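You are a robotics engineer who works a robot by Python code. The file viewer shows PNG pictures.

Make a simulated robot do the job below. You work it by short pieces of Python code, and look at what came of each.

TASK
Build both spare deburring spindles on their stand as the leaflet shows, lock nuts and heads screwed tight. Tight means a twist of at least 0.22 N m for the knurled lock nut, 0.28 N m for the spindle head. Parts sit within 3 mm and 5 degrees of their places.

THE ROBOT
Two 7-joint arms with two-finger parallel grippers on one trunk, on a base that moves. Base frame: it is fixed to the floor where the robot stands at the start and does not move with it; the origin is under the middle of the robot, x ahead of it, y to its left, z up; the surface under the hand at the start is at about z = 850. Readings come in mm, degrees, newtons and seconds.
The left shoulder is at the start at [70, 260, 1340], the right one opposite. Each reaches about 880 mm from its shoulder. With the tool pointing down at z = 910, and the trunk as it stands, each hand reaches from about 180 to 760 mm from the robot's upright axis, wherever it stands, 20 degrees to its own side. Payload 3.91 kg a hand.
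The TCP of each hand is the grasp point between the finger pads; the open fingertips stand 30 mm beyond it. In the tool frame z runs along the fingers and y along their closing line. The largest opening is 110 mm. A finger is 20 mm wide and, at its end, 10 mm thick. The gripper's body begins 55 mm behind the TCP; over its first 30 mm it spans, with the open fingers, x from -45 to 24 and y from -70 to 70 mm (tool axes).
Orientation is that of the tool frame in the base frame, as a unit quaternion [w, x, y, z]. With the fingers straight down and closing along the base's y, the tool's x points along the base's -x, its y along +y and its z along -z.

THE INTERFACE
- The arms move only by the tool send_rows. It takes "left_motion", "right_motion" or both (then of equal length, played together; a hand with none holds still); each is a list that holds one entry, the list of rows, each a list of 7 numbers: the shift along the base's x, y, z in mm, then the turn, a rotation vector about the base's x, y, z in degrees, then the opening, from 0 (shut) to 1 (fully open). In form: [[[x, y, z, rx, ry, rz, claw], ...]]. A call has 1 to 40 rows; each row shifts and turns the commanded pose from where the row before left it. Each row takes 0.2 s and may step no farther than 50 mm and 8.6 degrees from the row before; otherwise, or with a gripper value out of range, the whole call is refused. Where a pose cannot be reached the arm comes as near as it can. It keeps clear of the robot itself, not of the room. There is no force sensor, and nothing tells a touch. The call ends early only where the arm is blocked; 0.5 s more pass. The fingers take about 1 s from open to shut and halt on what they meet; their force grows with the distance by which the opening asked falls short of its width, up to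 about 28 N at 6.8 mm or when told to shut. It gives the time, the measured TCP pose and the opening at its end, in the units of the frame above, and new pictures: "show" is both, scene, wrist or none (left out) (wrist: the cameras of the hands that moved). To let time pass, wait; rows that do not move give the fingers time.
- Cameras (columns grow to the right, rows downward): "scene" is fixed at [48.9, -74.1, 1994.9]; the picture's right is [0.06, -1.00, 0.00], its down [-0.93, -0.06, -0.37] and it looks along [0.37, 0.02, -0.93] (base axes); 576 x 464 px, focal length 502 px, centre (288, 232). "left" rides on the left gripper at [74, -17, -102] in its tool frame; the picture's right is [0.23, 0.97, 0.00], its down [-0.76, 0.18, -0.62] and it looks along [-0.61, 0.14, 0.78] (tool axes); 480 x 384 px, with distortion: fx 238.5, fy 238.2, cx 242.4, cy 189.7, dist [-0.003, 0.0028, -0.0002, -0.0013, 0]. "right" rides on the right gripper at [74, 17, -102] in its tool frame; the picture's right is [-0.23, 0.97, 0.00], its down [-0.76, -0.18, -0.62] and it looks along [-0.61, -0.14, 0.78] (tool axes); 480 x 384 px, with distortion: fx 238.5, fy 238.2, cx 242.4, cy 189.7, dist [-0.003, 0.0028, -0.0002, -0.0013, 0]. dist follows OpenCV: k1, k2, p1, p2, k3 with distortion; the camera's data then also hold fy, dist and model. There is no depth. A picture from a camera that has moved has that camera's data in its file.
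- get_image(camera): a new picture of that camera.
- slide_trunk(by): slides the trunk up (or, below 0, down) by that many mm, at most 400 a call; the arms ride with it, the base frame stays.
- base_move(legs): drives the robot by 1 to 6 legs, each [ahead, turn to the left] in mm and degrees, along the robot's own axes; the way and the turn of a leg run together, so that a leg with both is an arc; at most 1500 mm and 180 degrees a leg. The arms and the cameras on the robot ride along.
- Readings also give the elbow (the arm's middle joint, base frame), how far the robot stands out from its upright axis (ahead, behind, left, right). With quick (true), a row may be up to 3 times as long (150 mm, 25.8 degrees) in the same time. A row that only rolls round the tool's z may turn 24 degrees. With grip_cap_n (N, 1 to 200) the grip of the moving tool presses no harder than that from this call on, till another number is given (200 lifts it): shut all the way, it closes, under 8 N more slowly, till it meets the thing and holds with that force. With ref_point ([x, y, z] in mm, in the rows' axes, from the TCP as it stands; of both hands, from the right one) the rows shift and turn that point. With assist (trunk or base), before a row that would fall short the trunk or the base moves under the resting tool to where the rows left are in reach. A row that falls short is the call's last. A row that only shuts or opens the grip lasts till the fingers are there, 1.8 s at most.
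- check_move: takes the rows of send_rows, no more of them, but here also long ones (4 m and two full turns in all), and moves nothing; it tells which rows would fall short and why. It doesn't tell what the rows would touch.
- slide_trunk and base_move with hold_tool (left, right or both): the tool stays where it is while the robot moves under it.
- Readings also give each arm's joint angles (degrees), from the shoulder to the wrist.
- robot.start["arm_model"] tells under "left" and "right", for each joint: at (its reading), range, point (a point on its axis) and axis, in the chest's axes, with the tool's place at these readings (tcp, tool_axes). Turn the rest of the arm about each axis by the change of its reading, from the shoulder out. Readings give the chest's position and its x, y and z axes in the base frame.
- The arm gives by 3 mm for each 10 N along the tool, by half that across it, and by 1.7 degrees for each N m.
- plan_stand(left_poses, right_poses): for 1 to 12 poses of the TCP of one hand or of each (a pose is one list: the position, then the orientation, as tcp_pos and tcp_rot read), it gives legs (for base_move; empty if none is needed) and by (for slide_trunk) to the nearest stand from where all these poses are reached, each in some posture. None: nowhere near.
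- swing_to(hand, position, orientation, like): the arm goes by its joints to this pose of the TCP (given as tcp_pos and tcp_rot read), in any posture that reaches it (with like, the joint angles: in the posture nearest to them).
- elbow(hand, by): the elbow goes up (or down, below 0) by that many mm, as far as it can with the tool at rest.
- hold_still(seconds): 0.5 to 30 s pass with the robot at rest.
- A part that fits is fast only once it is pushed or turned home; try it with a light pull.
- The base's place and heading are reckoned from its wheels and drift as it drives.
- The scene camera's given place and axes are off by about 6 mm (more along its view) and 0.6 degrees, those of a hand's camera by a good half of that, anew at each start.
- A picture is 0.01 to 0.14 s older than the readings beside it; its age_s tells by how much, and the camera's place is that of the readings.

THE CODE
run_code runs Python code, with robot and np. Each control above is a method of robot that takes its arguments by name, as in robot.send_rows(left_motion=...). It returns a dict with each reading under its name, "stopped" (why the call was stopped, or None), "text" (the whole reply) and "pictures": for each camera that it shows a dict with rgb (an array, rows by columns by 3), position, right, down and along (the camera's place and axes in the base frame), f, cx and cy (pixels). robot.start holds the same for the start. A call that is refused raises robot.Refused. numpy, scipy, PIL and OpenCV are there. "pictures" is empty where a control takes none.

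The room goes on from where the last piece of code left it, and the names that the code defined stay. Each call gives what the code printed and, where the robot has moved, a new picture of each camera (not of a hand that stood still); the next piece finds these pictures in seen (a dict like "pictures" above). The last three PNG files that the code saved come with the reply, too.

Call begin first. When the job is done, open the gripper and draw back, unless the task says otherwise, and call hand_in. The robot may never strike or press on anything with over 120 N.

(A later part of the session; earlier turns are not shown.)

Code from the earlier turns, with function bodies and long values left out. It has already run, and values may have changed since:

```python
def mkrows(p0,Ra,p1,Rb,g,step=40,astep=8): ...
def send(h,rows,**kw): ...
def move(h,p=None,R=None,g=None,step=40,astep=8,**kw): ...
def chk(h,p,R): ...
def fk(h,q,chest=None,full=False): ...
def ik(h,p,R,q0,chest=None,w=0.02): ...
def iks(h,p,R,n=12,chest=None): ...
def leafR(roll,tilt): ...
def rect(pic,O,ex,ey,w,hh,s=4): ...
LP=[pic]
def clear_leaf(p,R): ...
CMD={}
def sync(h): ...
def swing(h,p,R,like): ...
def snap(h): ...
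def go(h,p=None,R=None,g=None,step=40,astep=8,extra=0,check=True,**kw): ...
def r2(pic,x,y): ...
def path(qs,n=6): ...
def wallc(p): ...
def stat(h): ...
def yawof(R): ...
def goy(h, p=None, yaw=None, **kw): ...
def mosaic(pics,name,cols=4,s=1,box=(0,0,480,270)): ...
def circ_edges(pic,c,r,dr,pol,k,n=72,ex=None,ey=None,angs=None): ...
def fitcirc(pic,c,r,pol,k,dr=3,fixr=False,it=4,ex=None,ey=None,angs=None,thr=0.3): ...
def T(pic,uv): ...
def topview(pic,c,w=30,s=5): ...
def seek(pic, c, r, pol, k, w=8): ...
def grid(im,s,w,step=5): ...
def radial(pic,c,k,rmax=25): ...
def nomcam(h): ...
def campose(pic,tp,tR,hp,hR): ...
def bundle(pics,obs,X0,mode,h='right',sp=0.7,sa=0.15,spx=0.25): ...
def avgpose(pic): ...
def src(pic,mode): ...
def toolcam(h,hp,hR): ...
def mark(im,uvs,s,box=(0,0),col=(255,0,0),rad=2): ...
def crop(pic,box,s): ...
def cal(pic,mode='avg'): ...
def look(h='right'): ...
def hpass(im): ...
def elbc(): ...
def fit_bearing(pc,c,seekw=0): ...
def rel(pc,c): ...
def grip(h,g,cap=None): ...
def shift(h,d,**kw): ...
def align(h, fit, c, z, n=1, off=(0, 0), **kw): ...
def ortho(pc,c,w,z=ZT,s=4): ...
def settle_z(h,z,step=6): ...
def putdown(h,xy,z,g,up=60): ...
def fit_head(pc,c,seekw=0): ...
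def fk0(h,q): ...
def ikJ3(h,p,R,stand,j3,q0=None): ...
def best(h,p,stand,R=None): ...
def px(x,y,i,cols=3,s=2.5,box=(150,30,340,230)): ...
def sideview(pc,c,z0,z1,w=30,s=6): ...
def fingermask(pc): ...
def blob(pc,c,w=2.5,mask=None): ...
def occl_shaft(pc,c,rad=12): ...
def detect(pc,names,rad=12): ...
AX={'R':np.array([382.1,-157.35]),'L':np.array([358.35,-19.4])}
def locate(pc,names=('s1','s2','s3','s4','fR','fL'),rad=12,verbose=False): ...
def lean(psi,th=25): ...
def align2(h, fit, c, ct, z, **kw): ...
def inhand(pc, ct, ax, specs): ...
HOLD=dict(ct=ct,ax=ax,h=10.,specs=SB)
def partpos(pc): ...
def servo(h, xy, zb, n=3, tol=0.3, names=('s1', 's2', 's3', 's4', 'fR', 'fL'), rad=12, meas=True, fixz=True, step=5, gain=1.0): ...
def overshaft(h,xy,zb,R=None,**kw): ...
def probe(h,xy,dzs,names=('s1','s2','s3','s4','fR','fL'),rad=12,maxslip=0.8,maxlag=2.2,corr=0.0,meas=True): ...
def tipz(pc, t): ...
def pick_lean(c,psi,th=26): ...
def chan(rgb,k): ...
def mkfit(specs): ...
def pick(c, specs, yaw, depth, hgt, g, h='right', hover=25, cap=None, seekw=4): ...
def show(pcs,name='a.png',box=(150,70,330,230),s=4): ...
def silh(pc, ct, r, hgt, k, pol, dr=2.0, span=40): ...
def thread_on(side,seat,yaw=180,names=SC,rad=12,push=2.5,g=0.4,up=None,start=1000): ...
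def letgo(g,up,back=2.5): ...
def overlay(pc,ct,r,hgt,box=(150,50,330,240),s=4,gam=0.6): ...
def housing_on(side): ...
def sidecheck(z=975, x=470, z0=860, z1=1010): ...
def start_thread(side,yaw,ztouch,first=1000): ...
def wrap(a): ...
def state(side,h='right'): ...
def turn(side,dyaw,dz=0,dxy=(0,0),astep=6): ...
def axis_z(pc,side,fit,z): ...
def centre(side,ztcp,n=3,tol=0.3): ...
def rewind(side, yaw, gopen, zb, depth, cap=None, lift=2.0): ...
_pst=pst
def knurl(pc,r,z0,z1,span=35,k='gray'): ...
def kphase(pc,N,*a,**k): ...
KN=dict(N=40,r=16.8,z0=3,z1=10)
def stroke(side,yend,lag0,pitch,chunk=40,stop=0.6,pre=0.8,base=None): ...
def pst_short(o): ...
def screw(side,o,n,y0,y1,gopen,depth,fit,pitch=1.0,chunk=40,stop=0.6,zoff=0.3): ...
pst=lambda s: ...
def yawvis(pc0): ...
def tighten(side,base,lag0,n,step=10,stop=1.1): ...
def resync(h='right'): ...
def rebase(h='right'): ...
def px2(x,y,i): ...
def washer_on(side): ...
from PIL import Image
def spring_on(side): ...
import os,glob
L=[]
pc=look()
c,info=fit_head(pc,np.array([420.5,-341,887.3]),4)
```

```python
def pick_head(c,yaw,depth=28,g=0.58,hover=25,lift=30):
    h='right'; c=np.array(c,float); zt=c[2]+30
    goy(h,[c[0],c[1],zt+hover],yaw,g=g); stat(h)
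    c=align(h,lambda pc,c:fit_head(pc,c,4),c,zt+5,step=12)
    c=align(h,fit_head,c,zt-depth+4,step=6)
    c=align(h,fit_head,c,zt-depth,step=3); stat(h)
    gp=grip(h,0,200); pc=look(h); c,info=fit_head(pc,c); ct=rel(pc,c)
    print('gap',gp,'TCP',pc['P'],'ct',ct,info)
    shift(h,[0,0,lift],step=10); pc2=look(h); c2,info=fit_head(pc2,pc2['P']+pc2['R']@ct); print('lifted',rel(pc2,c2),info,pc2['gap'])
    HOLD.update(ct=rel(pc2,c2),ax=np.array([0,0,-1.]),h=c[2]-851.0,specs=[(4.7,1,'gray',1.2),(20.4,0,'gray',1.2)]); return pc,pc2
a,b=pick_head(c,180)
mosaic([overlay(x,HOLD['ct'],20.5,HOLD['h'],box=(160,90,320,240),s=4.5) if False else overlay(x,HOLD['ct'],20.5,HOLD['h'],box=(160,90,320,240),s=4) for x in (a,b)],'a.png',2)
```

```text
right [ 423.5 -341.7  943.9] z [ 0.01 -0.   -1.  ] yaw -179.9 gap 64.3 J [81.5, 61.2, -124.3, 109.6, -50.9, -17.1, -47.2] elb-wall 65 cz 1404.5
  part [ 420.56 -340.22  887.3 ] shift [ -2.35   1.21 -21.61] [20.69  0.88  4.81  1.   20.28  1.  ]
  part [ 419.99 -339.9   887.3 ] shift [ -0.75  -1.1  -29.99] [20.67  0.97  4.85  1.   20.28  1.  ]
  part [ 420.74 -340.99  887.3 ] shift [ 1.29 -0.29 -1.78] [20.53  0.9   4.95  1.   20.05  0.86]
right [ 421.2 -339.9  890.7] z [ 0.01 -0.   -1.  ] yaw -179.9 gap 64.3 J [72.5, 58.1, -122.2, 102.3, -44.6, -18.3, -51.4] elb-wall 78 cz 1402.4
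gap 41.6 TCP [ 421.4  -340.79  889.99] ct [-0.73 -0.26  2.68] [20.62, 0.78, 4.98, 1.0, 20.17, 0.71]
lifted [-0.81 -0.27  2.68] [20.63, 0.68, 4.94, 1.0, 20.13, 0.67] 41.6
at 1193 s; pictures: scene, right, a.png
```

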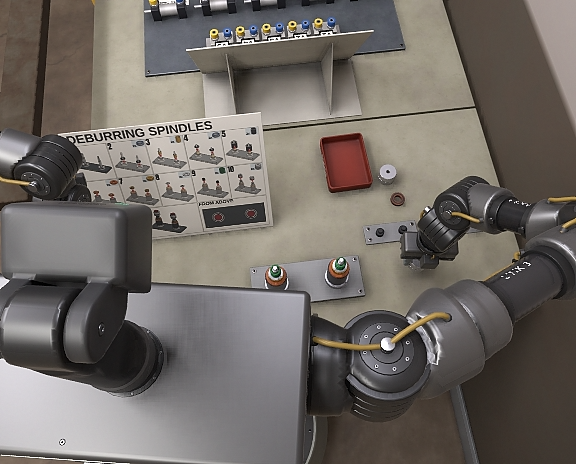

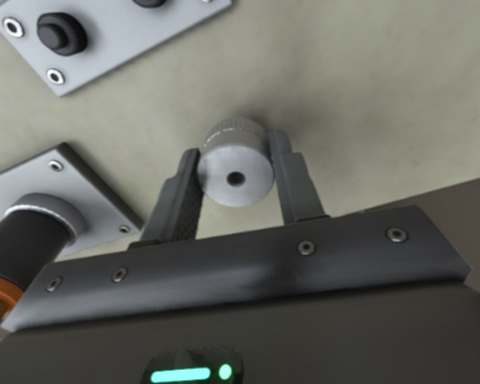

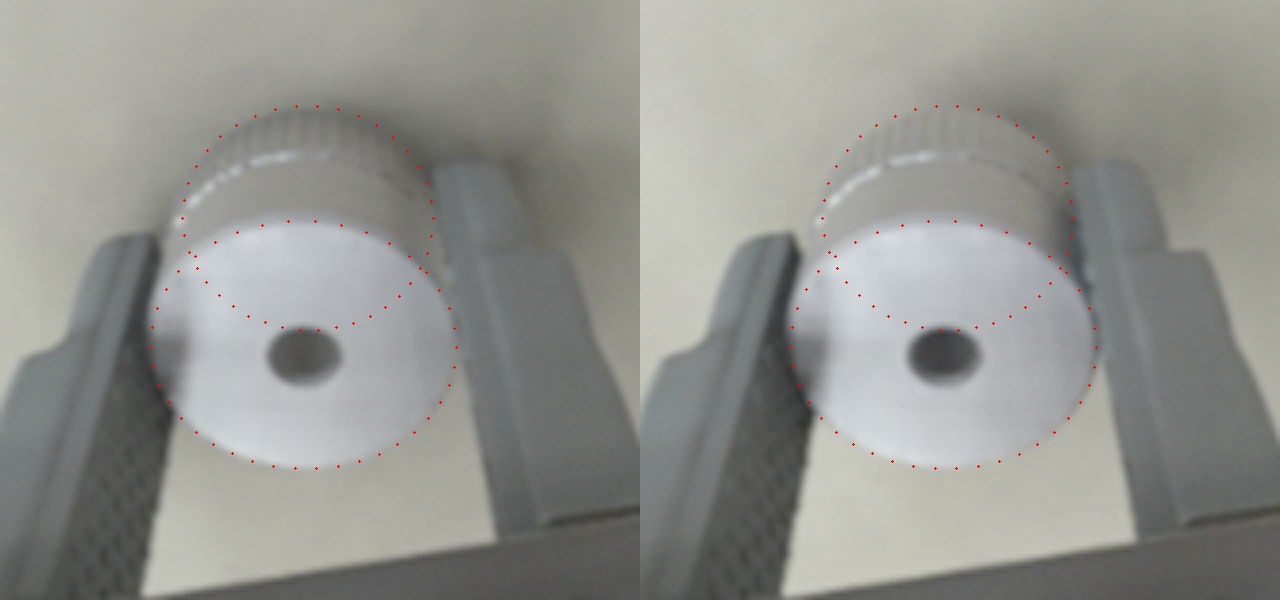

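```python
print(HOLD)
HOLD['ct']=np.array([-0.7,-0.2,2.68])
goy('right',[425,-320,1000],180); stat('right'); goy('right',[430,-260,1058],180); stat('right')
goy('right',np.r_[AX['L'],1058],180); stat('right')
a,b=start_thread('L',360,995,first=1000); s=state('L'); _pst(s); show([a,b],box=(120,40,360,250),s=3)
```

```text
{'ct': array([-0.81, -0.27,  2.68]), 'ax': array([ 0.,  0., -1.]), 'h': np.float64(36.29999999999984), 'specs': [(4.7, 1, 'gray', 1.2), (20.4, 0, 'gray', 1.2)]}
right [ 428.7 -319.4  999.9] z [ 0.  0. -1.] yaw -180.0 gap 41.6 J [86.1, 62.2, -117.3, 117.5, -62.8, -15.5, -38.7] elb-wall 63 cz 1402.4
right [ 432.6 -259.5 1058.6] z [ 0. -0. -1.] yaw -179.9 gap 41.6 J [93.5, 55.0, -114.8, 127.6, -71.1, -11.8, -20.6] elb-wall 83 cz 1403.3
right [ 361.8  -19.9 1058.5] z [ 0.  0. -1.] yaw -180.0 gap 41.6 J [93.7, 6.1, -117.4, 135.9, -68.1, -16.5, 35.0] elb-wall 338 cz 1405.1
right [ 360.6  -19.3 1049.4] z [-0. -0. -1.] yaw 0.1 gap 41.6 J [92.8, 7.1, -115.1, 136.2, -70.1, -15.4, -145.1] elb-wall 331 cz 1391.8
  bottom z 1010.2 err [2.44 0.63] lm 3  lag [1.75 0.82 0.22]
  bottom z 1000.6 err [0.11 0.4 ] lm 3  lag [1.13 1.04 0.78]
  bottom z 998.9 err [0.61 0.64] lm 3  lag [1.64 1.28 0.64]
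  bottom z 998.6 err [ 0.31 -0.57] lm 3  lag [1.76 0.51 0.21]
  bottom z 998.5 err [ 0.19 -0.35] lm 3  lag [ 1.86  0.33 -0.26]
  bottom z 999.3 err [0.42 0.44] lm 3  lag [2.22 0.88 0.05]
  bottom z 999.0 err [-0.16 -0.55] lm 3  lag [1.93 0.2  0.06]
  bottom z 997.5 err [ 0.26 -0.44] lm 3 slip [0. 0. 0.] lag -0.0 gap 41.7 
  bottom z 996.5 err [0.56 0.49] lm 3 slip [0. 0. 0.] lag 0.5 gap 41.7 
  bottom z 995.0 err [-0.25  0.38] lm 3 slip [0. 0. 0.] lag 0.5 gap 41.7 
  bottom z 992.7 err [ 0.05 -0.02] lm 3 slip [0. 0. 0.] lag -0.3 gap 41.7 
  bottom z 991.4 err [0.01 0.01] lm 3 slip [0. 0. 0.] lag -0.1 gap 41.7 
  bottom z 990.4 err [-0.16 -0.21] lm 3 slip [0. 0. 0.] lag 0.3 gap 41.7 
  bottom z 989.7 err [-0.44 -0.42] lm 3 slip [0. 0. 0.] lag 1.2 gap 41.6 
  bottom z 989.6 err [-0.42 -0.32] lm 3 slip [0. 0. 0.] lag 2.6 gap 41.5 
  -> contact
  yaw 360 bottom 989.6 err [-0.42 -0.32] lagz 2.7 twist lag 0.16 (0.11) gap 41.5 dxy [1.64 0.2 ] lm 3 J7 -147
at 1213 s; pictures: scene, right, a.png
```

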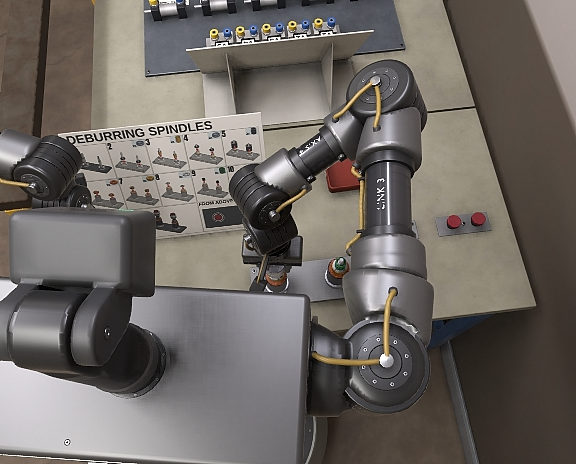

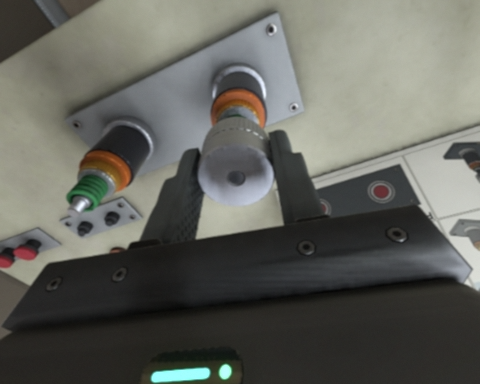

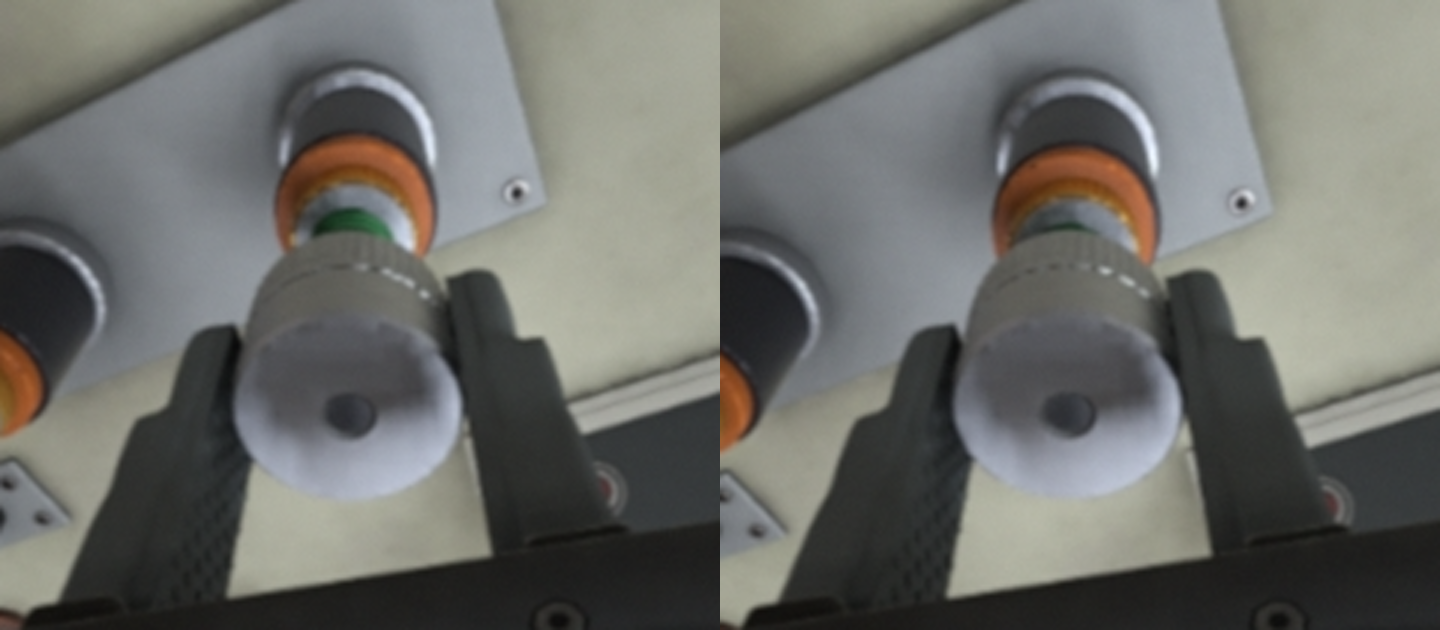

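```python
KN.update(r=21.0,z0=22,z1=33)
for N in range(24,80,2): print(N,np.round(kphase(b,N,KN['r'],KN['z0'],KN['z1'])[1],2),end='; ')
print()
o=stroke('L',40,0.1,1.0,chunk=40,stop=0.6,pre=1.8)
for s in o: _pst(s)
show([o[0]['pc'],o[-1]['pc']],box=(120,40,360,250),s=3)
```

```text
24 0.35; 26 0.39; 28 0.32; 30 0.21; 32 0.23; 34 0.36; 36 0.52; 38 0.7; 40 0.9; 42 1.16; 44 1.47; 46 1.74; 48 1.86; 50 1.74; 52 1.42; 54 1.0; 56 0.63; 58 0.37; 60 0.22; 62 0.16; 64 0.13; 66 0.11; 68 0.08; 70 0.06; 72 0.06; 74 0.05; 76 0.05; 78 0.05; 
  yaw 40 bottom 989.6 err [-0.4  -0.32] lagz 2.6 twist lag 0.16 (0.11) gap 41.5 dxy [1.66 0.2 ] lm 3 J7 -147
  yaw 40 bottom 988.7 err [-0.27 -0.28] lagz 1.5 twist lag 0.56 (0.59) gap 41.5 dxy [1.77 0.23] lm 2 J7 -107
  yaw 40 bottom 988.6 err [ 0.02 -0.22] lagz 1.7 twist lag 0.19 (0.07) gap 41.5 dxy [2.06 0.28] lm 3 J7 -67
  yaw 40 bottom 988.3 err [-0.12 -0.26] lagz 1.6 twist lag 0.11 (0.16) gap 41.5 dxy [1.92 0.25] lm 3 J7 -25
  yaw 40 bottom 988.6 err [ 0.09 -0.1 ] lagz 2.1 twist lag 0.09 (0.04) gap 41.5 dxy [2.12 0.42] lm 3 J7 15
  yaw 40 bottom 988.5 err [ 0.02 -0.26] lagz 2.1 twist lag 0.21 (0.19) gap 41.5 dxy [2.05 0.27] lm 1 J7 55
  yaw 40 bottom 988.4 err [-0.31  0.17] lagz 2.0 twist lag 0.23 (0.35) gap 41.5 dxy [1.73 0.7 ] lm 0 J7 95
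  yaw 40 bottom 988.1 err [-0.2  -0.63] lagz 1.7 twist lag 0.39 (0.43) gap 41.5 dxy [ 1.84 -0.1 ] lm 1 J7 135
  yaw 40 bottom 986.7 err [-0.45 -0.83] lagz 0.6 twist lag 0.25 (0.24) gap 41.5 dxy [ 1.61 -0.31] lm 1 J7 172
at 1229 s; pictures: scene, right, a.png
```

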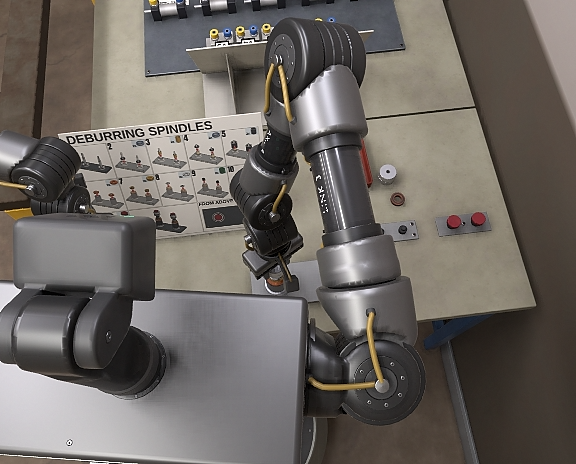

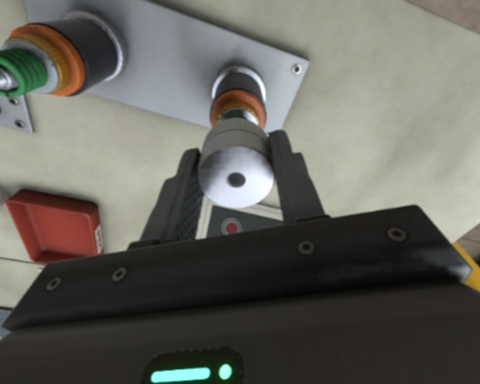

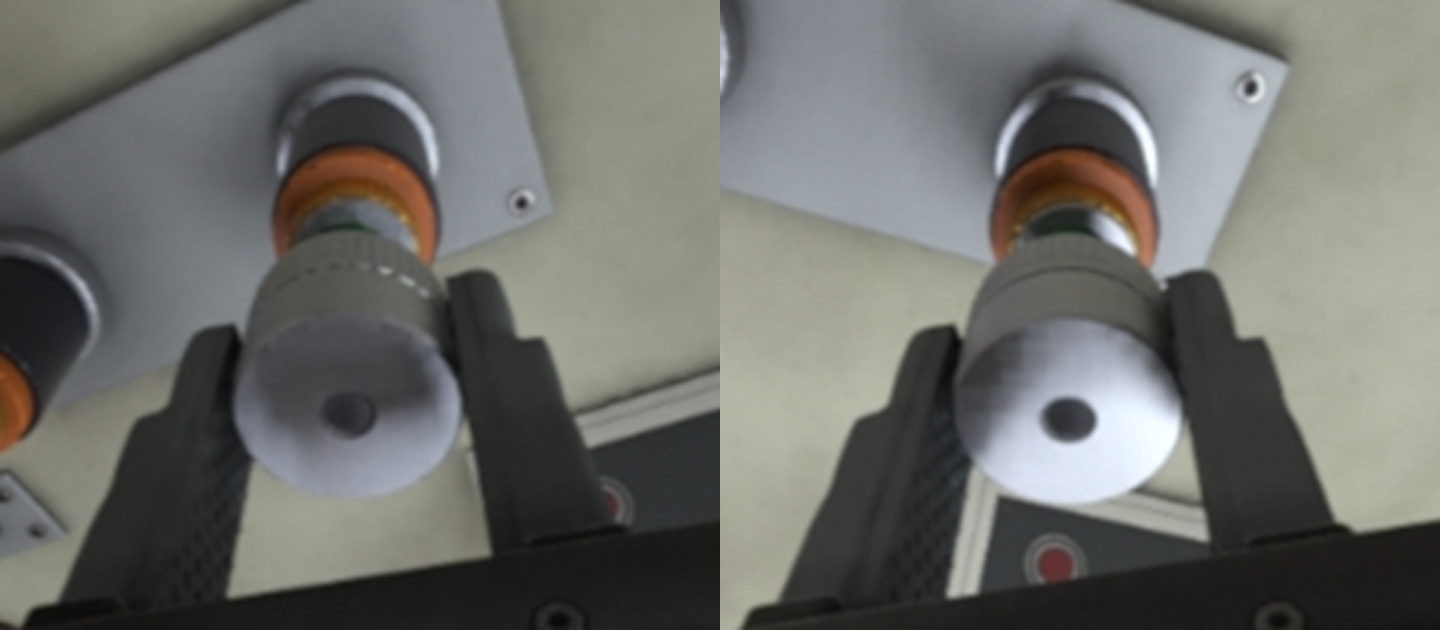

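```python
KN['N']=48
print([np.round(rel(s['pc'],fit_head(s['pc'],s['pc']['P']+s['pc']['R']@HOLD['ct'])[0]),2) for s in o])
print([round(axis_z(s['pc'],'L',fit_head,s['zb']+HOLD['h'])[0],1) for s in o])
for dz in (1.5,1.5,1.0):
    shift('right',[0,0,dz],check=False); s=state('L'); _pst(s)
shift('right',[0,0,-3.5],check=False); s=state('L'); _pst(s); stat('right')
```

```text
[array([-0.3 ,  0.06,  2.68]), array([0.06, 0.26, 2.68]), array([-0.05,  0.1 ,  2.68]), array([0.31, 0.03, 2.68]), array([0.43, 0.01, 2.69]), array([0.24, 0.18, 2.69]), array([-0.56, -0.2 ,  2.68]), array([-0.69, -0.17,  2.68]), array([-1.41, -0.31,  2.67])]
[np.float64(1024.8), np.float64(1023.7), np.float64(1024.2), np.float64(1023.5), np.float64(1023.1), np.float64(1023.1), np.float64(1024.9), np.float64(1023.4), np.float64(1023.0)]
  yaw 40 bottom 987.0 err [-0.55 -0.66] lagz -0.7 twist lag 0.38 (0.35) gap 41.5 dxy [ 1.51 -0.14] lm 1 J7 172
  yaw 40 bottom 986.8 err [-0.62 -0.71] lagz -2.3 twist lag 0.37 (0.35) gap 41.5 dxy [ 1.44 -0.19] lm 1 J7 172
  yaw 40 bottom 986.9 err [-0.49 -0.63] lagz -3.2 twist lag 0.41 (0.35) gap 41.5 dxy [ 1.58 -0.11] lm 1 J7 172
  yaw 40 bottom 986.8 err [-0.56 -0.58] lagz 0.2 twist lag 0.40 (0.35) gap 41.5 dxy [ 1.5  -0.06] lm 1 J7 172
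right [ 357.1  -20.4 1025.9] z [-0.01 -0.   -1.  ] yaw 40.3 gap 41.5 J [111.6, -11.5, -146.6, 135.0, -28.3, -18.5, 172.3] elb-wall 445 cz 1381.1
at 1231 s; pictures: scene
```

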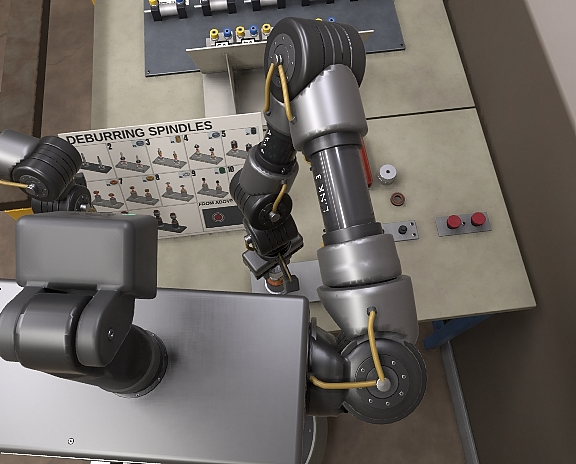

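```python
o=screw('L',o,2,365,55,0.58,28,fit_head,pitch=1.5,chunk=40,stop=0.6,zoff=0.0)
print([round(axis_z(s['pc'],'L',fit_head,s['zb']+HOLD['h'])[0],1) for s in o])
show([o[0]['pc'],o[-1]['pc']],box=(120,40,360,250),s=3)
```

```text
regrip: off [ 0.35  0.12 -0.27] gap 42.4 free lag -0.8
   assumed top 1023.8, by camera 1023.4
   bottoms [987.4 987.3 987.1 986.3 986.2 986.1 985.8 985.4 985.4] twist [ 0.   -0.2   0.13  0.12 -0.22 -0.06  0.01  0.01 -0.  ] base 0.28 lagz [-0.9 -0.3 -0.2 -0.7 -0.3 -0.1 -0.1 -0.3  0. ] gap [42.4, 42.4, 42.4] yaw 55.0
   knurl [-1.3 -1.1 -2.2 -3.4  3.5 -3.7 -3.5 -3.  -2.6]
regrip: off [-0.28  0.53 -0.05] gap 41.8 free lag -0.3
   assumed top 1022.0, by camera 1022.0
   bottoms [985.7 985.7 985.2 984.8 984.7 984.8 984.7 984.7 984.5] twist [ 0.    0.02  0.1  -0.11 -0.03 -0.17 -0.2  -0.03 -0.23] base 0.30 lagz [-0.3  0.2  0.   0.   0.3  0.6  0.6  0.7  0.5] gap [41.8, 41.8, 41.8] yaw 55.0
   knurl [3.3 3.6 2.4 1.6 1.1 1.3 1.7 2.3 3. ]
[np.float64(1022.2), np.float64(1022.4), np.float64(1022.1), np.float64(1021.3), np.float64(1020.6), np.float64(1021.4), np.float64(1021.2), np.float64(1020.9), np.float64(1020.7)]
at 1289 s; pictures: scene, right, a.png
```

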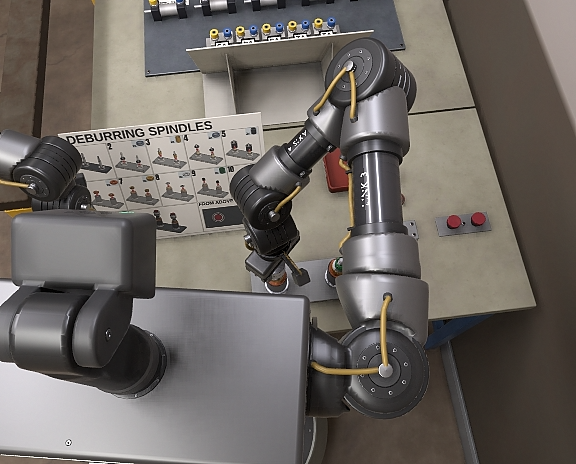

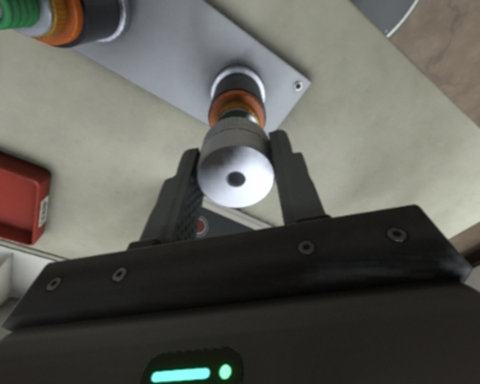

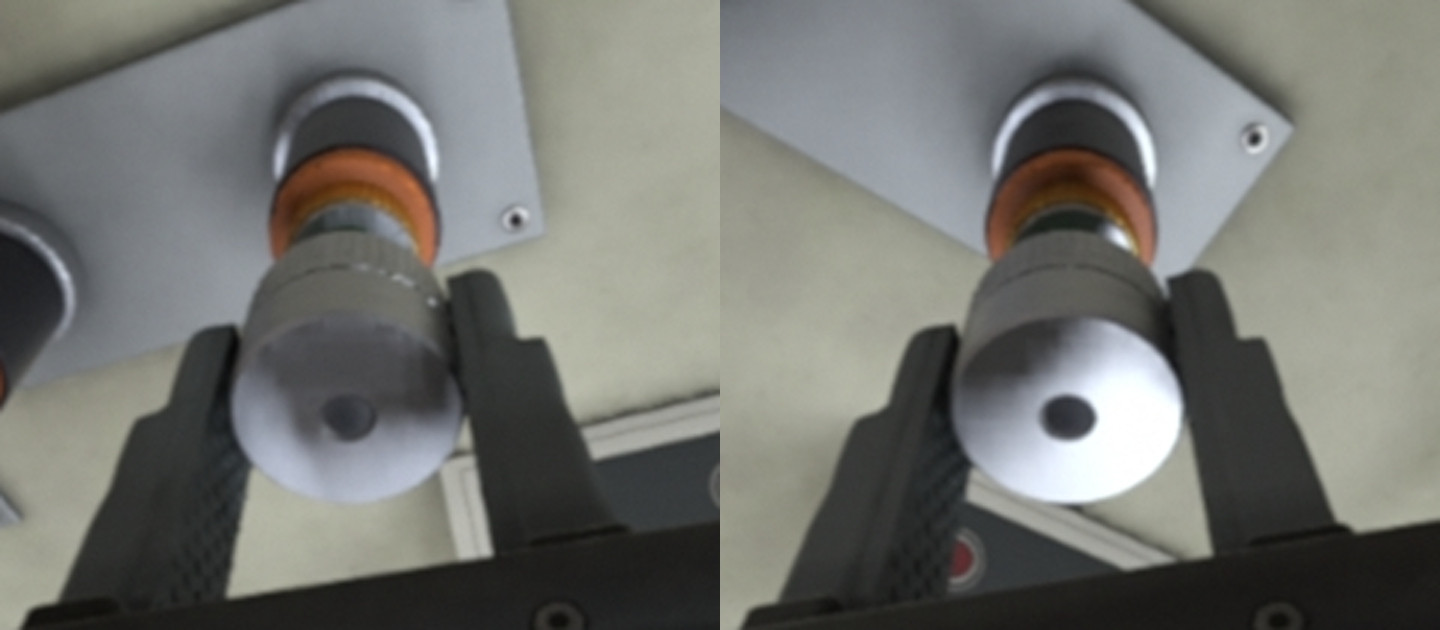

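```python
o=screw('L',o,2,365,55,0.58,28,fit_head,pitch=1.5,chunk=25,stop=0.55,zoff=0.0)
print([float(round(axis_z(s['pc'],'L',fit_head,s['zb']+HOLD['h'])[0],1)) for s in o])
show([o[0]['pc'],o[-1]['pc']],box=(120,40,360,250),s=3)
```

```text
regrip: off [-0.02 -0.09  0.08] gap 42.4 free lag 1.7
   assumed top 1021.0, by camera 1020.9
   bottoms [984.3 984.3 984.3 984.  983.5 982.9 983.  983.  982.9 982.9 982.4 982.3 981.7 981.9] twist [ 0.   -0.19 -0.13 -0.02  0.05  0.17 -0.08 -0.12 -0.1   0.03  0.04 -0.27  0.13  0.01] base 0.47 lagz [1.4 1.9 2.2 2.2 1.9 1.7 2.3 2.5 2.5 2.6 2.1 2.3 1.8 2.4] gap [42.4, 42.4, 42.4, 42.4] yaw 55.0
   knurl [ 0.8  1.3  1.2  0.3 -0.4 -0.7 -0.9 -0.7 -0.5 -0.4 -0.1  0.2  0.6  0.3]
regrip: off [-0.13 -0.3   0.23] gap 42.4 free lag 2.5
   assumed top 1019.2, by camera 1019.5
  !! off by [ 0.89 -2.49  3.99] [ 0.03 -0.34  0.78]
  !! off by [ 1.06 -2.29  4.04] [-0.04 -0.34  1.11]
   bottoms [982.8 982.6 982.4 982.3 982.1 981.5 981.4 981.4 981.4] twist [ 0.   -0.06 -0.23 -0.19  0.02  0.01  0.22  0.17  0.56] base 0.58 lagz [2.4 2.7 3.  3.2 3.1 2.7 3.  3.2 3.5] gap [42.4, 42.4, 42.4] yaw 165.0
   knurl [ 0.1  0.4  0.3 -0.5 -1.5 -2.3 -2.7 -2.6 -2.5]
[1019.5, 1019.9, 1019.8, 1019.2, 1019.8, 1018.5, 1017.8, 1018.2, 1019.2]
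at 1343 s; pictures: scene, right, a.png
```

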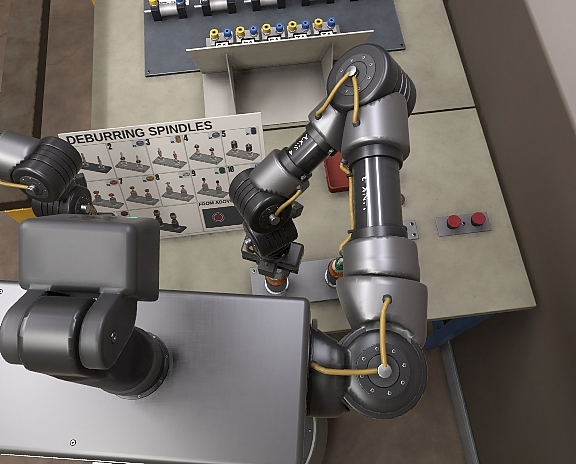

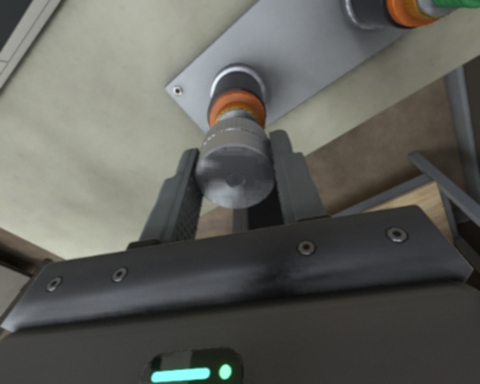

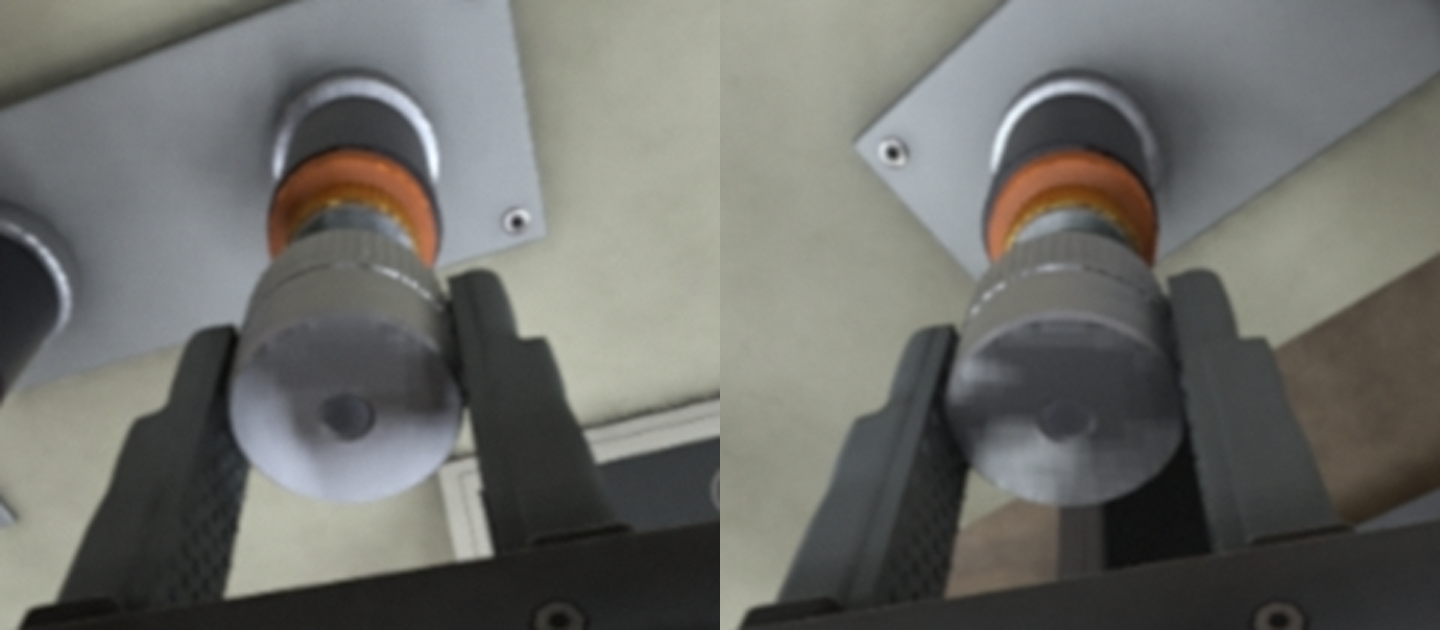

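```python
shift('right',[0,0,0.6],check=False)
t=tighten('L',0.58,2.4,6,step=5,stop=1.0)
```

```text
yaw 160 twist 0.35 vis 0.43(1) knurl -2.4/2.1 bottom 981.4 lagz 0.4 gap 42.4 [-0.44 -0.24]
   yaw 155 twist 0.07 vis 0.07(1) knurl -2.3/1.7 bottom 981.3 lagz 0.4 gap 42.4 [-0.27 -0.29]
   yaw 150 twist 0.61 vis 0.61(1) knurl -2.2/1.5 bottom 981.4 lagz 0.4 gap 42.4 [-0.38 -0.41]
   yaw 145 twist 0.51 vis 0.49(1) knurl -2.0/1.5 bottom 981.4 lagz 0.5 gap 42.4 [-0.2  -0.34]
   yaw 140 twist 0.69 vis 0.69(1) knurl -1.9/1.7 bottom 981.2 lagz 0.2 gap 42.4 [-0.25 -0.29]
   yaw 135 twist 0.64 vis 0.61(1) knurl -1.8/1.6 bottom 981.2 lagz 0.3 gap 42.4 [-0.11 -0.33]
at 1348 s; pictures: scene, right
```

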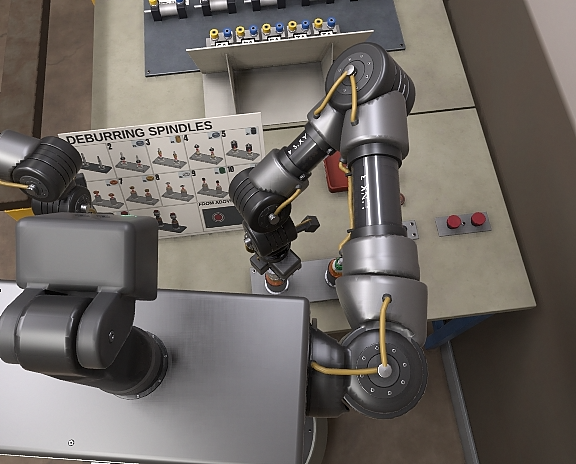

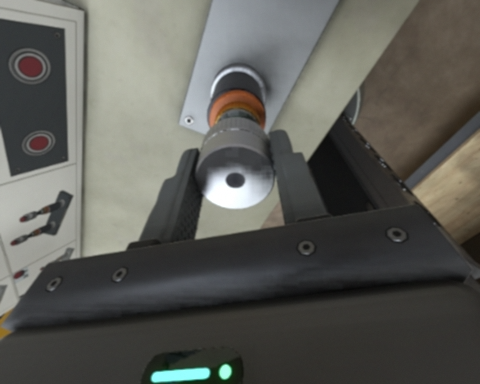

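```python
t=tighten('L',0.58,2.4,8,step=5,stop=1.1)
```

```text
yaw 130 twist 0.68 vis 0.66(1) knurl -1.7/1.8 bottom 981.0 lagz 0.2 gap 42.4 [-0.24 -0.12]
   yaw 125 twist 0.60 vis 0.65(1) knurl -1.7/1.9 bottom 980.8 lagz -0.1 gap 42.4 [-0.23 -0.46]
   yaw 120 twist 0.70 vis 0.70(0) knurl -1.5/2.1 bottom 981.4 lagz 0.5 gap 42.4 [ 0.1  -0.57]
   yaw 115 twist 0.64 vis 0.64(0) knurl -1.4/1.9 bottom 981.4 lagz 0.6 gap 42.4 [ 0.22 -0.02]
   yaw 110 twist 0.53 vis 0.53(0) knurl -1.1/1.6 bottom 981.6 lagz 0.8 gap 42.4 [ 0.57 -0.42]
   yaw 105 twist 0.52 vis 0.52(0) knurl -1.0/1.5 bottom 981.1 lagz 0.2 gap 42.4 [0.2  0.04]
  !! off by [ 1.67 -1.71  3.42] [-0.48 -0.04  1.45]
   yaw 100 twist 0.83 vis 0.83(0) knurl -1.0/1.4 bottom 981.2 lagz 0.4 gap 42.4 [ 0.74 -0.3 ]
  !! off by [ 1.67 -1.73  3.43] [-0.32 -0.01  1.49]
   yaw 95 twist 0.84 vis 0.84(0) knurl -0.8/1.5 bottom 981.3 lagz 0.5 gap 42.4 [ 0.71 -0.54]
at 1354 s; pictures: scene, right
```

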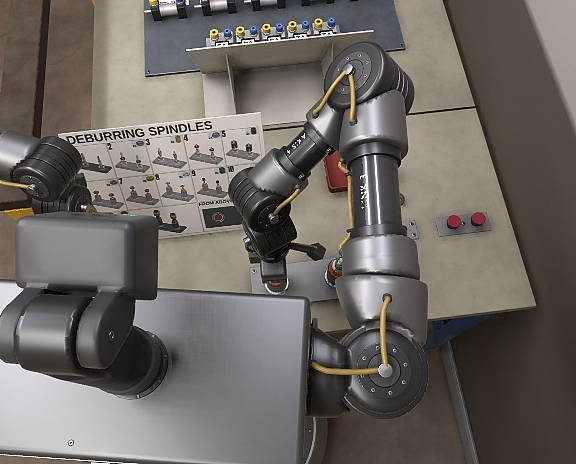

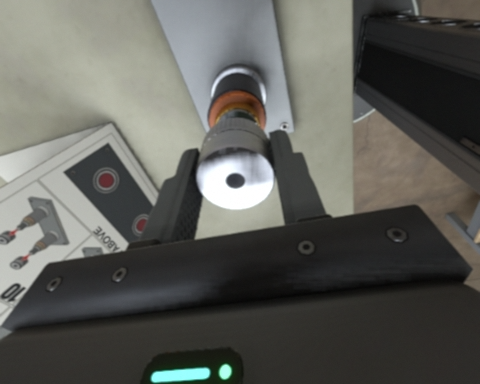

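```python
t=tighten('L',0.58,2.4,7,step=5,stop=1.2)
```

```text
yaw 90 twist 0.86 vis 0.86(0) knurl -0.4/1.3 bottom 981.1 lagz 0.3 gap 42.4 [-0.09 -0.51]
  !! off by [ 1.77 -1.75  3.36] [-0.49  0.02  1.6 ]
   yaw 85 twist 1.02 vis 1.06(1) knurl -0.3/1.1 bottom 981.0 lagz 0.2 gap 42.4 [-0.24 -0.33]
  !! off by [ 1.77 -1.77  3.37] [-0.57 -0.03  1.4 ]
   yaw 80 twist 0.84 vis 0.88(1) knurl 0.1/1.1 bottom 981.3 lagz 0.6 gap 42.4 [-0.21 -0.45]
  !! off by [ 1.77 -1.78  3.39] [-0.55  0.15  1.44]
   yaw 75 twist 0.86 vis 0.91(1) knurl 0.0/1.1 bottom 980.8 lagz 0.1 gap 42.4 [-0.22 -0.26]
   yaw 70 twist 0.66 vis 0.66(1) knurl -3.3/1.0 bottom 980.9 lagz 0.1 gap 42.3 [-0.05  0.22]
   yaw 65 twist 0.60 vis 0.60(1) knurl 1.6/1.1 bottom 980.7 lagz -0.0 gap 42.8 [-0.14  0.3 ]
   yaw 60 twist 0.40 vis 0.40(1) knurl -0.7/0.8 bottom 980.8 lagz 0.1 gap 41.9 [0.42 0.22]
at 1359 s; pictures: scene, right
```

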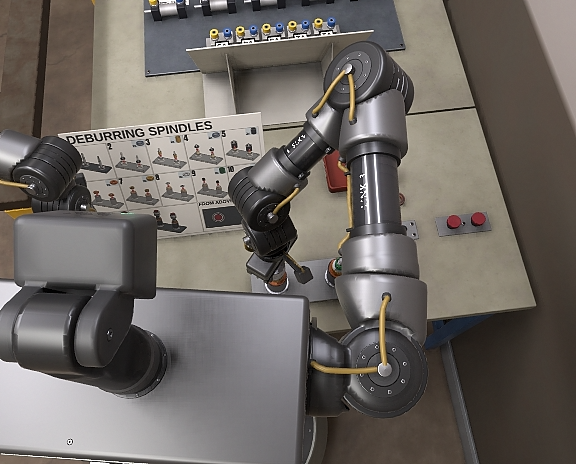

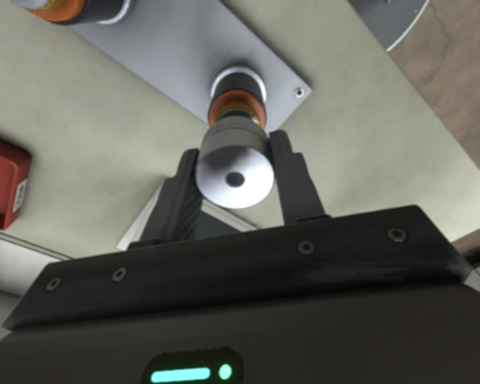

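```python
grip('right',0.62); s=state('L'); _pst(s)
shift('right',[0,0,3],check=False); s=state('L'); _pst(s)
print('top',axis_z(s['pc'],'L',fit_head,1018.5))
goy('right',None,180,astep=8.5); s=state('L'); _pst(s); print('top',axis_z(s['pc'],'L',fit_head,1018.5))
resync(); rebase()
goy('right',np.r_[CMD['right'][0][:2],1062],180); stat('right')
goy('right',[440,-90,1070],185); stat('right')
o=sidecheck(z=995,x=480,z0=920,z1=1030)
```

```text
yaw 60 bottom 980.2 err [0.75 0.68] lagz 1.9 twist lag 0.48 (0.51) gap 67.8 dxy [ 1.83 -1.15] lm 1 J7 152
  yaw 60 bottom 982.5 err [ 0.78 -0.03] lagz 1.2 twist lag 0.52 (0.51) gap 67.8 dxy [ 1.86 -1.85] lm 1 J7 153
top (np.float64(1017.8322651760744), [20.86, 0.78, 4.93, 1.0, 20.36, 0.79])
  yaw 180 bottom 983.6 err [1.47 0.57] lagz 2.3 twist lag 0.57 (0.57) gap 67.8 dxy [ 2.65 -1.49] lm 1 J7 34
top (np.float64(1017.5420388071658), [20.99, 0.6, 4.46, 0.81, 21.24, 0.78])
resync 0.5604382422278604
rebase [ 2.4  -1.75  2.33]
right [ 359.4  -19.9 1060.7] z [ 0.01 -0.01 -1.  ] yaw -180.0 gap 67.8 J [103.3, 2.8, -122.5, 138.7, -58.8, -13.8, 37.5] elb-wall 358 cz 1381.7
right [ 441.8  -89.2 1070. ] z [ 0. -0. -1.] yaw -175.2 gap 67.8 J [104.9, 20.8, -125.6, 129.0, -57.8, -7.1, 6.2] elb-wall 246 cz 1387.5
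[array([ 561.01, -171.98, 1035.91]), array([ 598.82, -139.76, 1036.14])]
at 1375 s; pictures: scene, right, a.png
```

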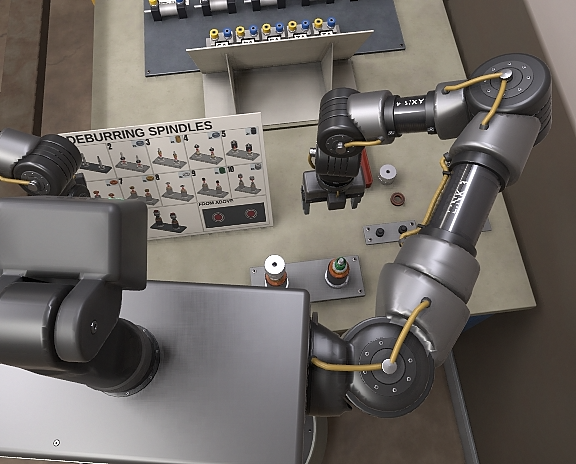

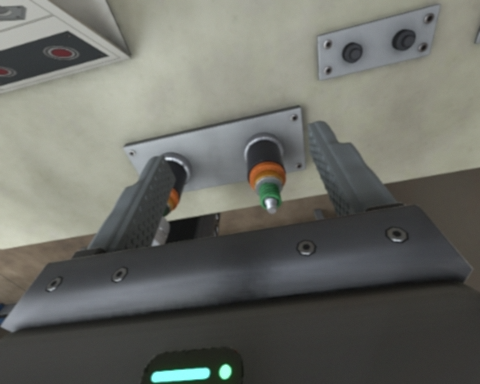

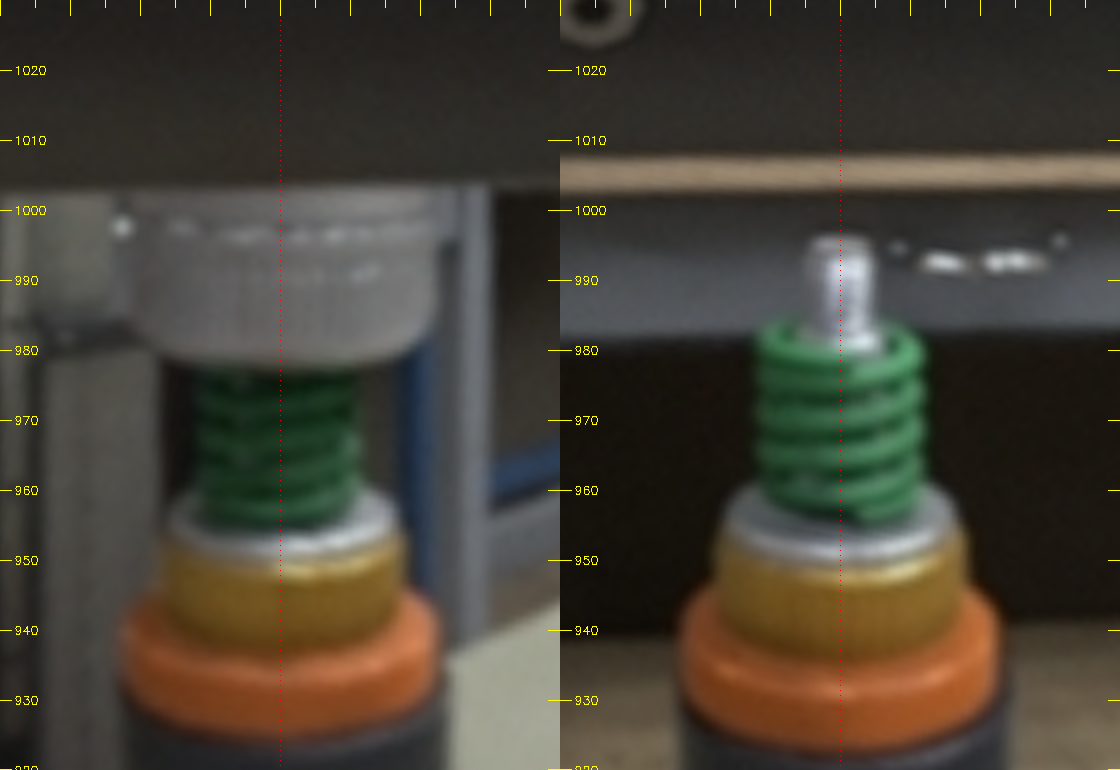

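```python
goy('right',[560,-230,1040],180,g=0.58); stat('right')
goy('right',[630,-280,1000],180); stat('right')
pc=look(); c,info=fit_head(pc,np.array([656,-280,887.3]),8); print(c,info); HB=c
Image.fromarray(ortho(pc,[630,-290],100,z=860,s=5)).save('a.png')
```

```text
right [ 560.3 -228.5 1040.1] z [ 0.01 -0.   -1.  ] yaw -180.0 gap 63.9 J [93.2, 38.4, -121.4, 98.1, -60.3, -2.0, -32.1] elb-wall 149 cz 1421.0
right [ 631.3 -279.6  999.1] z [ 0.01  0.   -1.  ] yaw -179.8 gap 63.9 J [87.7, 33.4, -123.7, 71.8, -55.6, 8.2, -49.2] elb-wall 175 cz 1421.0
[ 655.6  -280.96  887.3 ] [20.65, 0.99, 4.85, 0.99, 20.39, 1.0]
at 1378 s; pictures: scene, right, a.png
```

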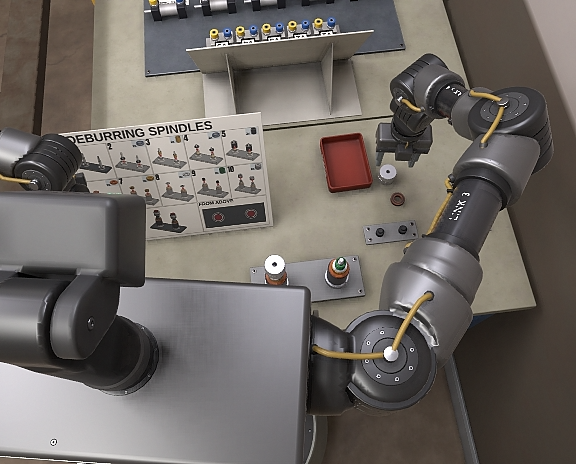

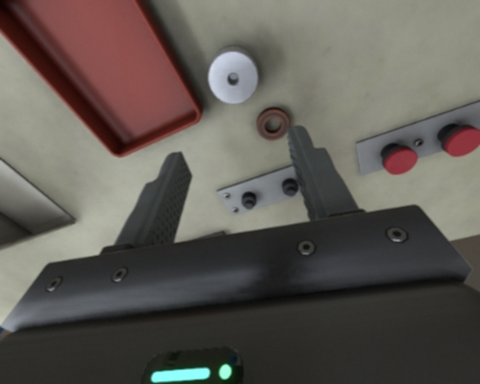

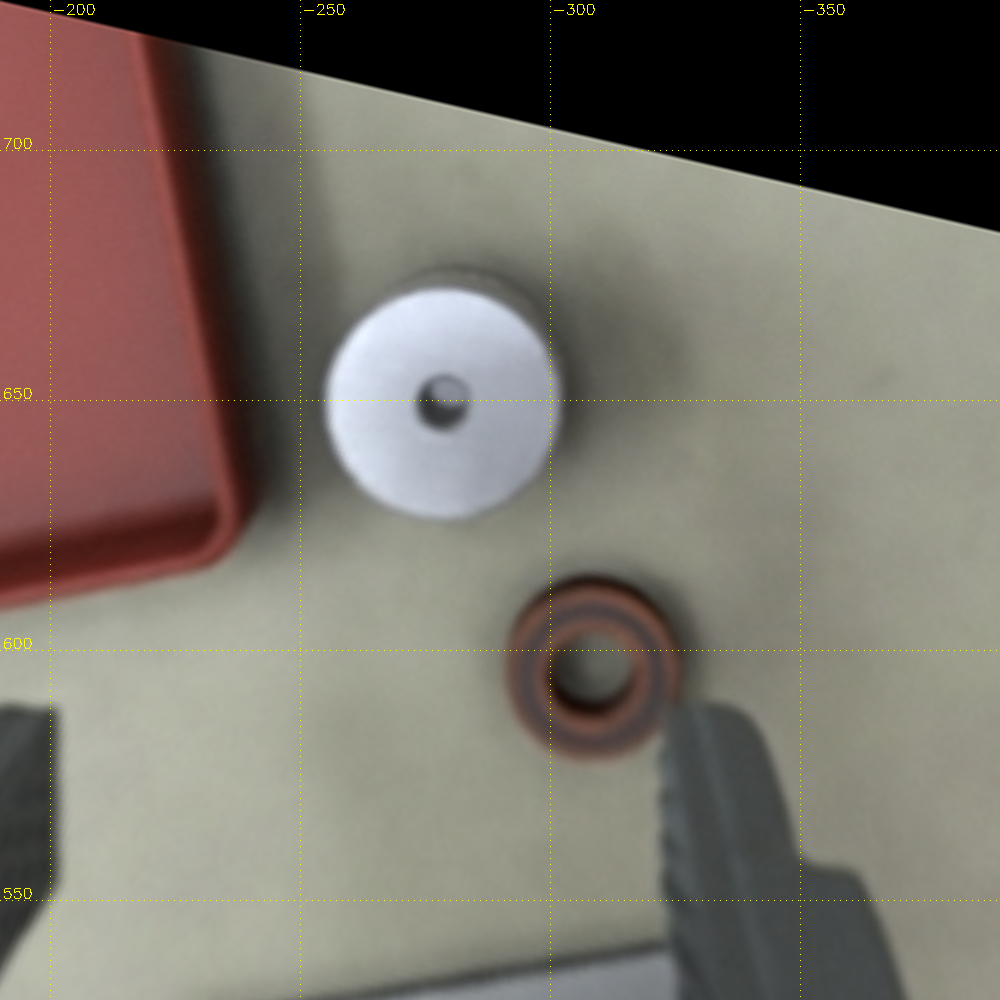

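```python
goy('right',[645,-281,990],258,g=0.54); stat('right')
rows=mkrows(CMD['right'][0],CMD['right'][1],np.array([657,-281,886.]),CMD['right'][1],0.54,20,8)
print(robot.check_move(right_motion=[rows])['text'])
```

```text
right [ 645.3 -280.8  988.7] z [ 0.    0.01 -1.  ] yaw -102.1 gap 59.0 J [87.5, 30.8, -126.2, 66.5, -53.9, 12.4, -128.3] elb-wall 188 cz 1414.9
every row is in reach
at 1380 s; pictures: scene, right
```

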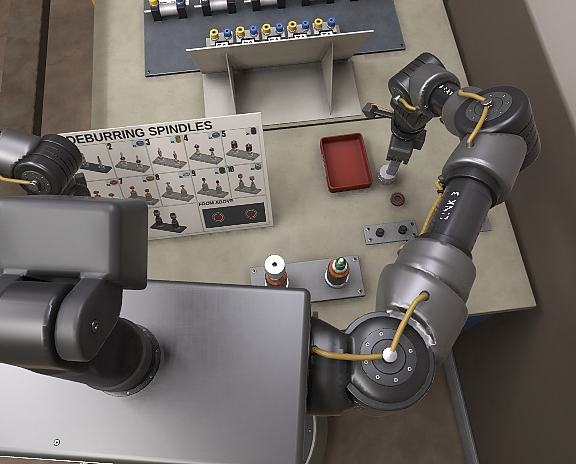

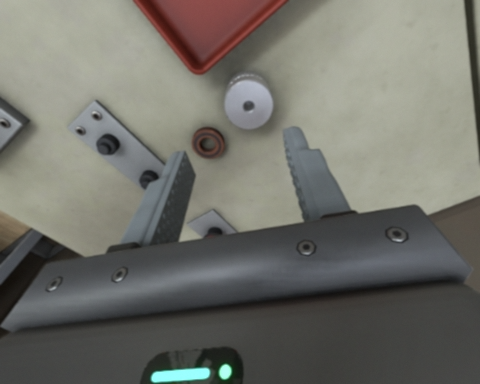

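```python
pc=look(); c,info=fit_head(pc,HB,4); print(c,info)
a,b=pick_head(c,258,depth=26,g=0.54)
mosaic([overlay(x,HOLD['ct'],20.5,HOLD['h'],box=(160,90,320,240),s=4) for x in (a,b)],'a.png',2)
```

```text
[ 655.13 -280.06  887.3 ] [20.79, 0.88, 4.46, 1.0, 20.51, 0.89]
right [ 655.1 -278.8  943. ] z [-0.    0.01 -1.  ] yaw -102.3 gap 59.0 J [82.2, 26.9, -126.3, 56.8, -51.6, 14.7, -131.2] elb-wall 208 cz 1405.1
  part [ 654.84 -279.83  887.3 ] shift [ -0.88  -0.72 -21.  ] [20.78  0.83  4.33  0.93 20.78  0.82]
  part [ 655.4  -280.38  887.3 ] shift [  0.59   0.59 -26.14] [20.9   0.96  4.34  0.81 20.74  0.9 ]
  part [ 656.14 -280.31  887.3 ] shift [ 0.44  0.03 -4.48] [21.04  0.92  4.27  0.83 20.93  0.96]
right [ 654.7 -280.8  890.5] z [-0.    0.01 -1.  ] yaw -102.3 gap 59.0 J [75.2, 22.6, -128.0, 45.8, -47.0, 17.8, -133.4] elb-wall 235 cz 1405.1
gap 41.9 TCP [ 654.98 -281.05  889.96] ct [ 0.65 -0.1   2.67] [20.75, 0.74, 4.25, 0.75, 20.91, 0.65]
lifted [ 0.66 -0.04  2.67] [20.77, 0.68, 4.16, 0.9, 20.9, 0.78] 41.9
at 1387 s; pictures: scene, right, a.png
```

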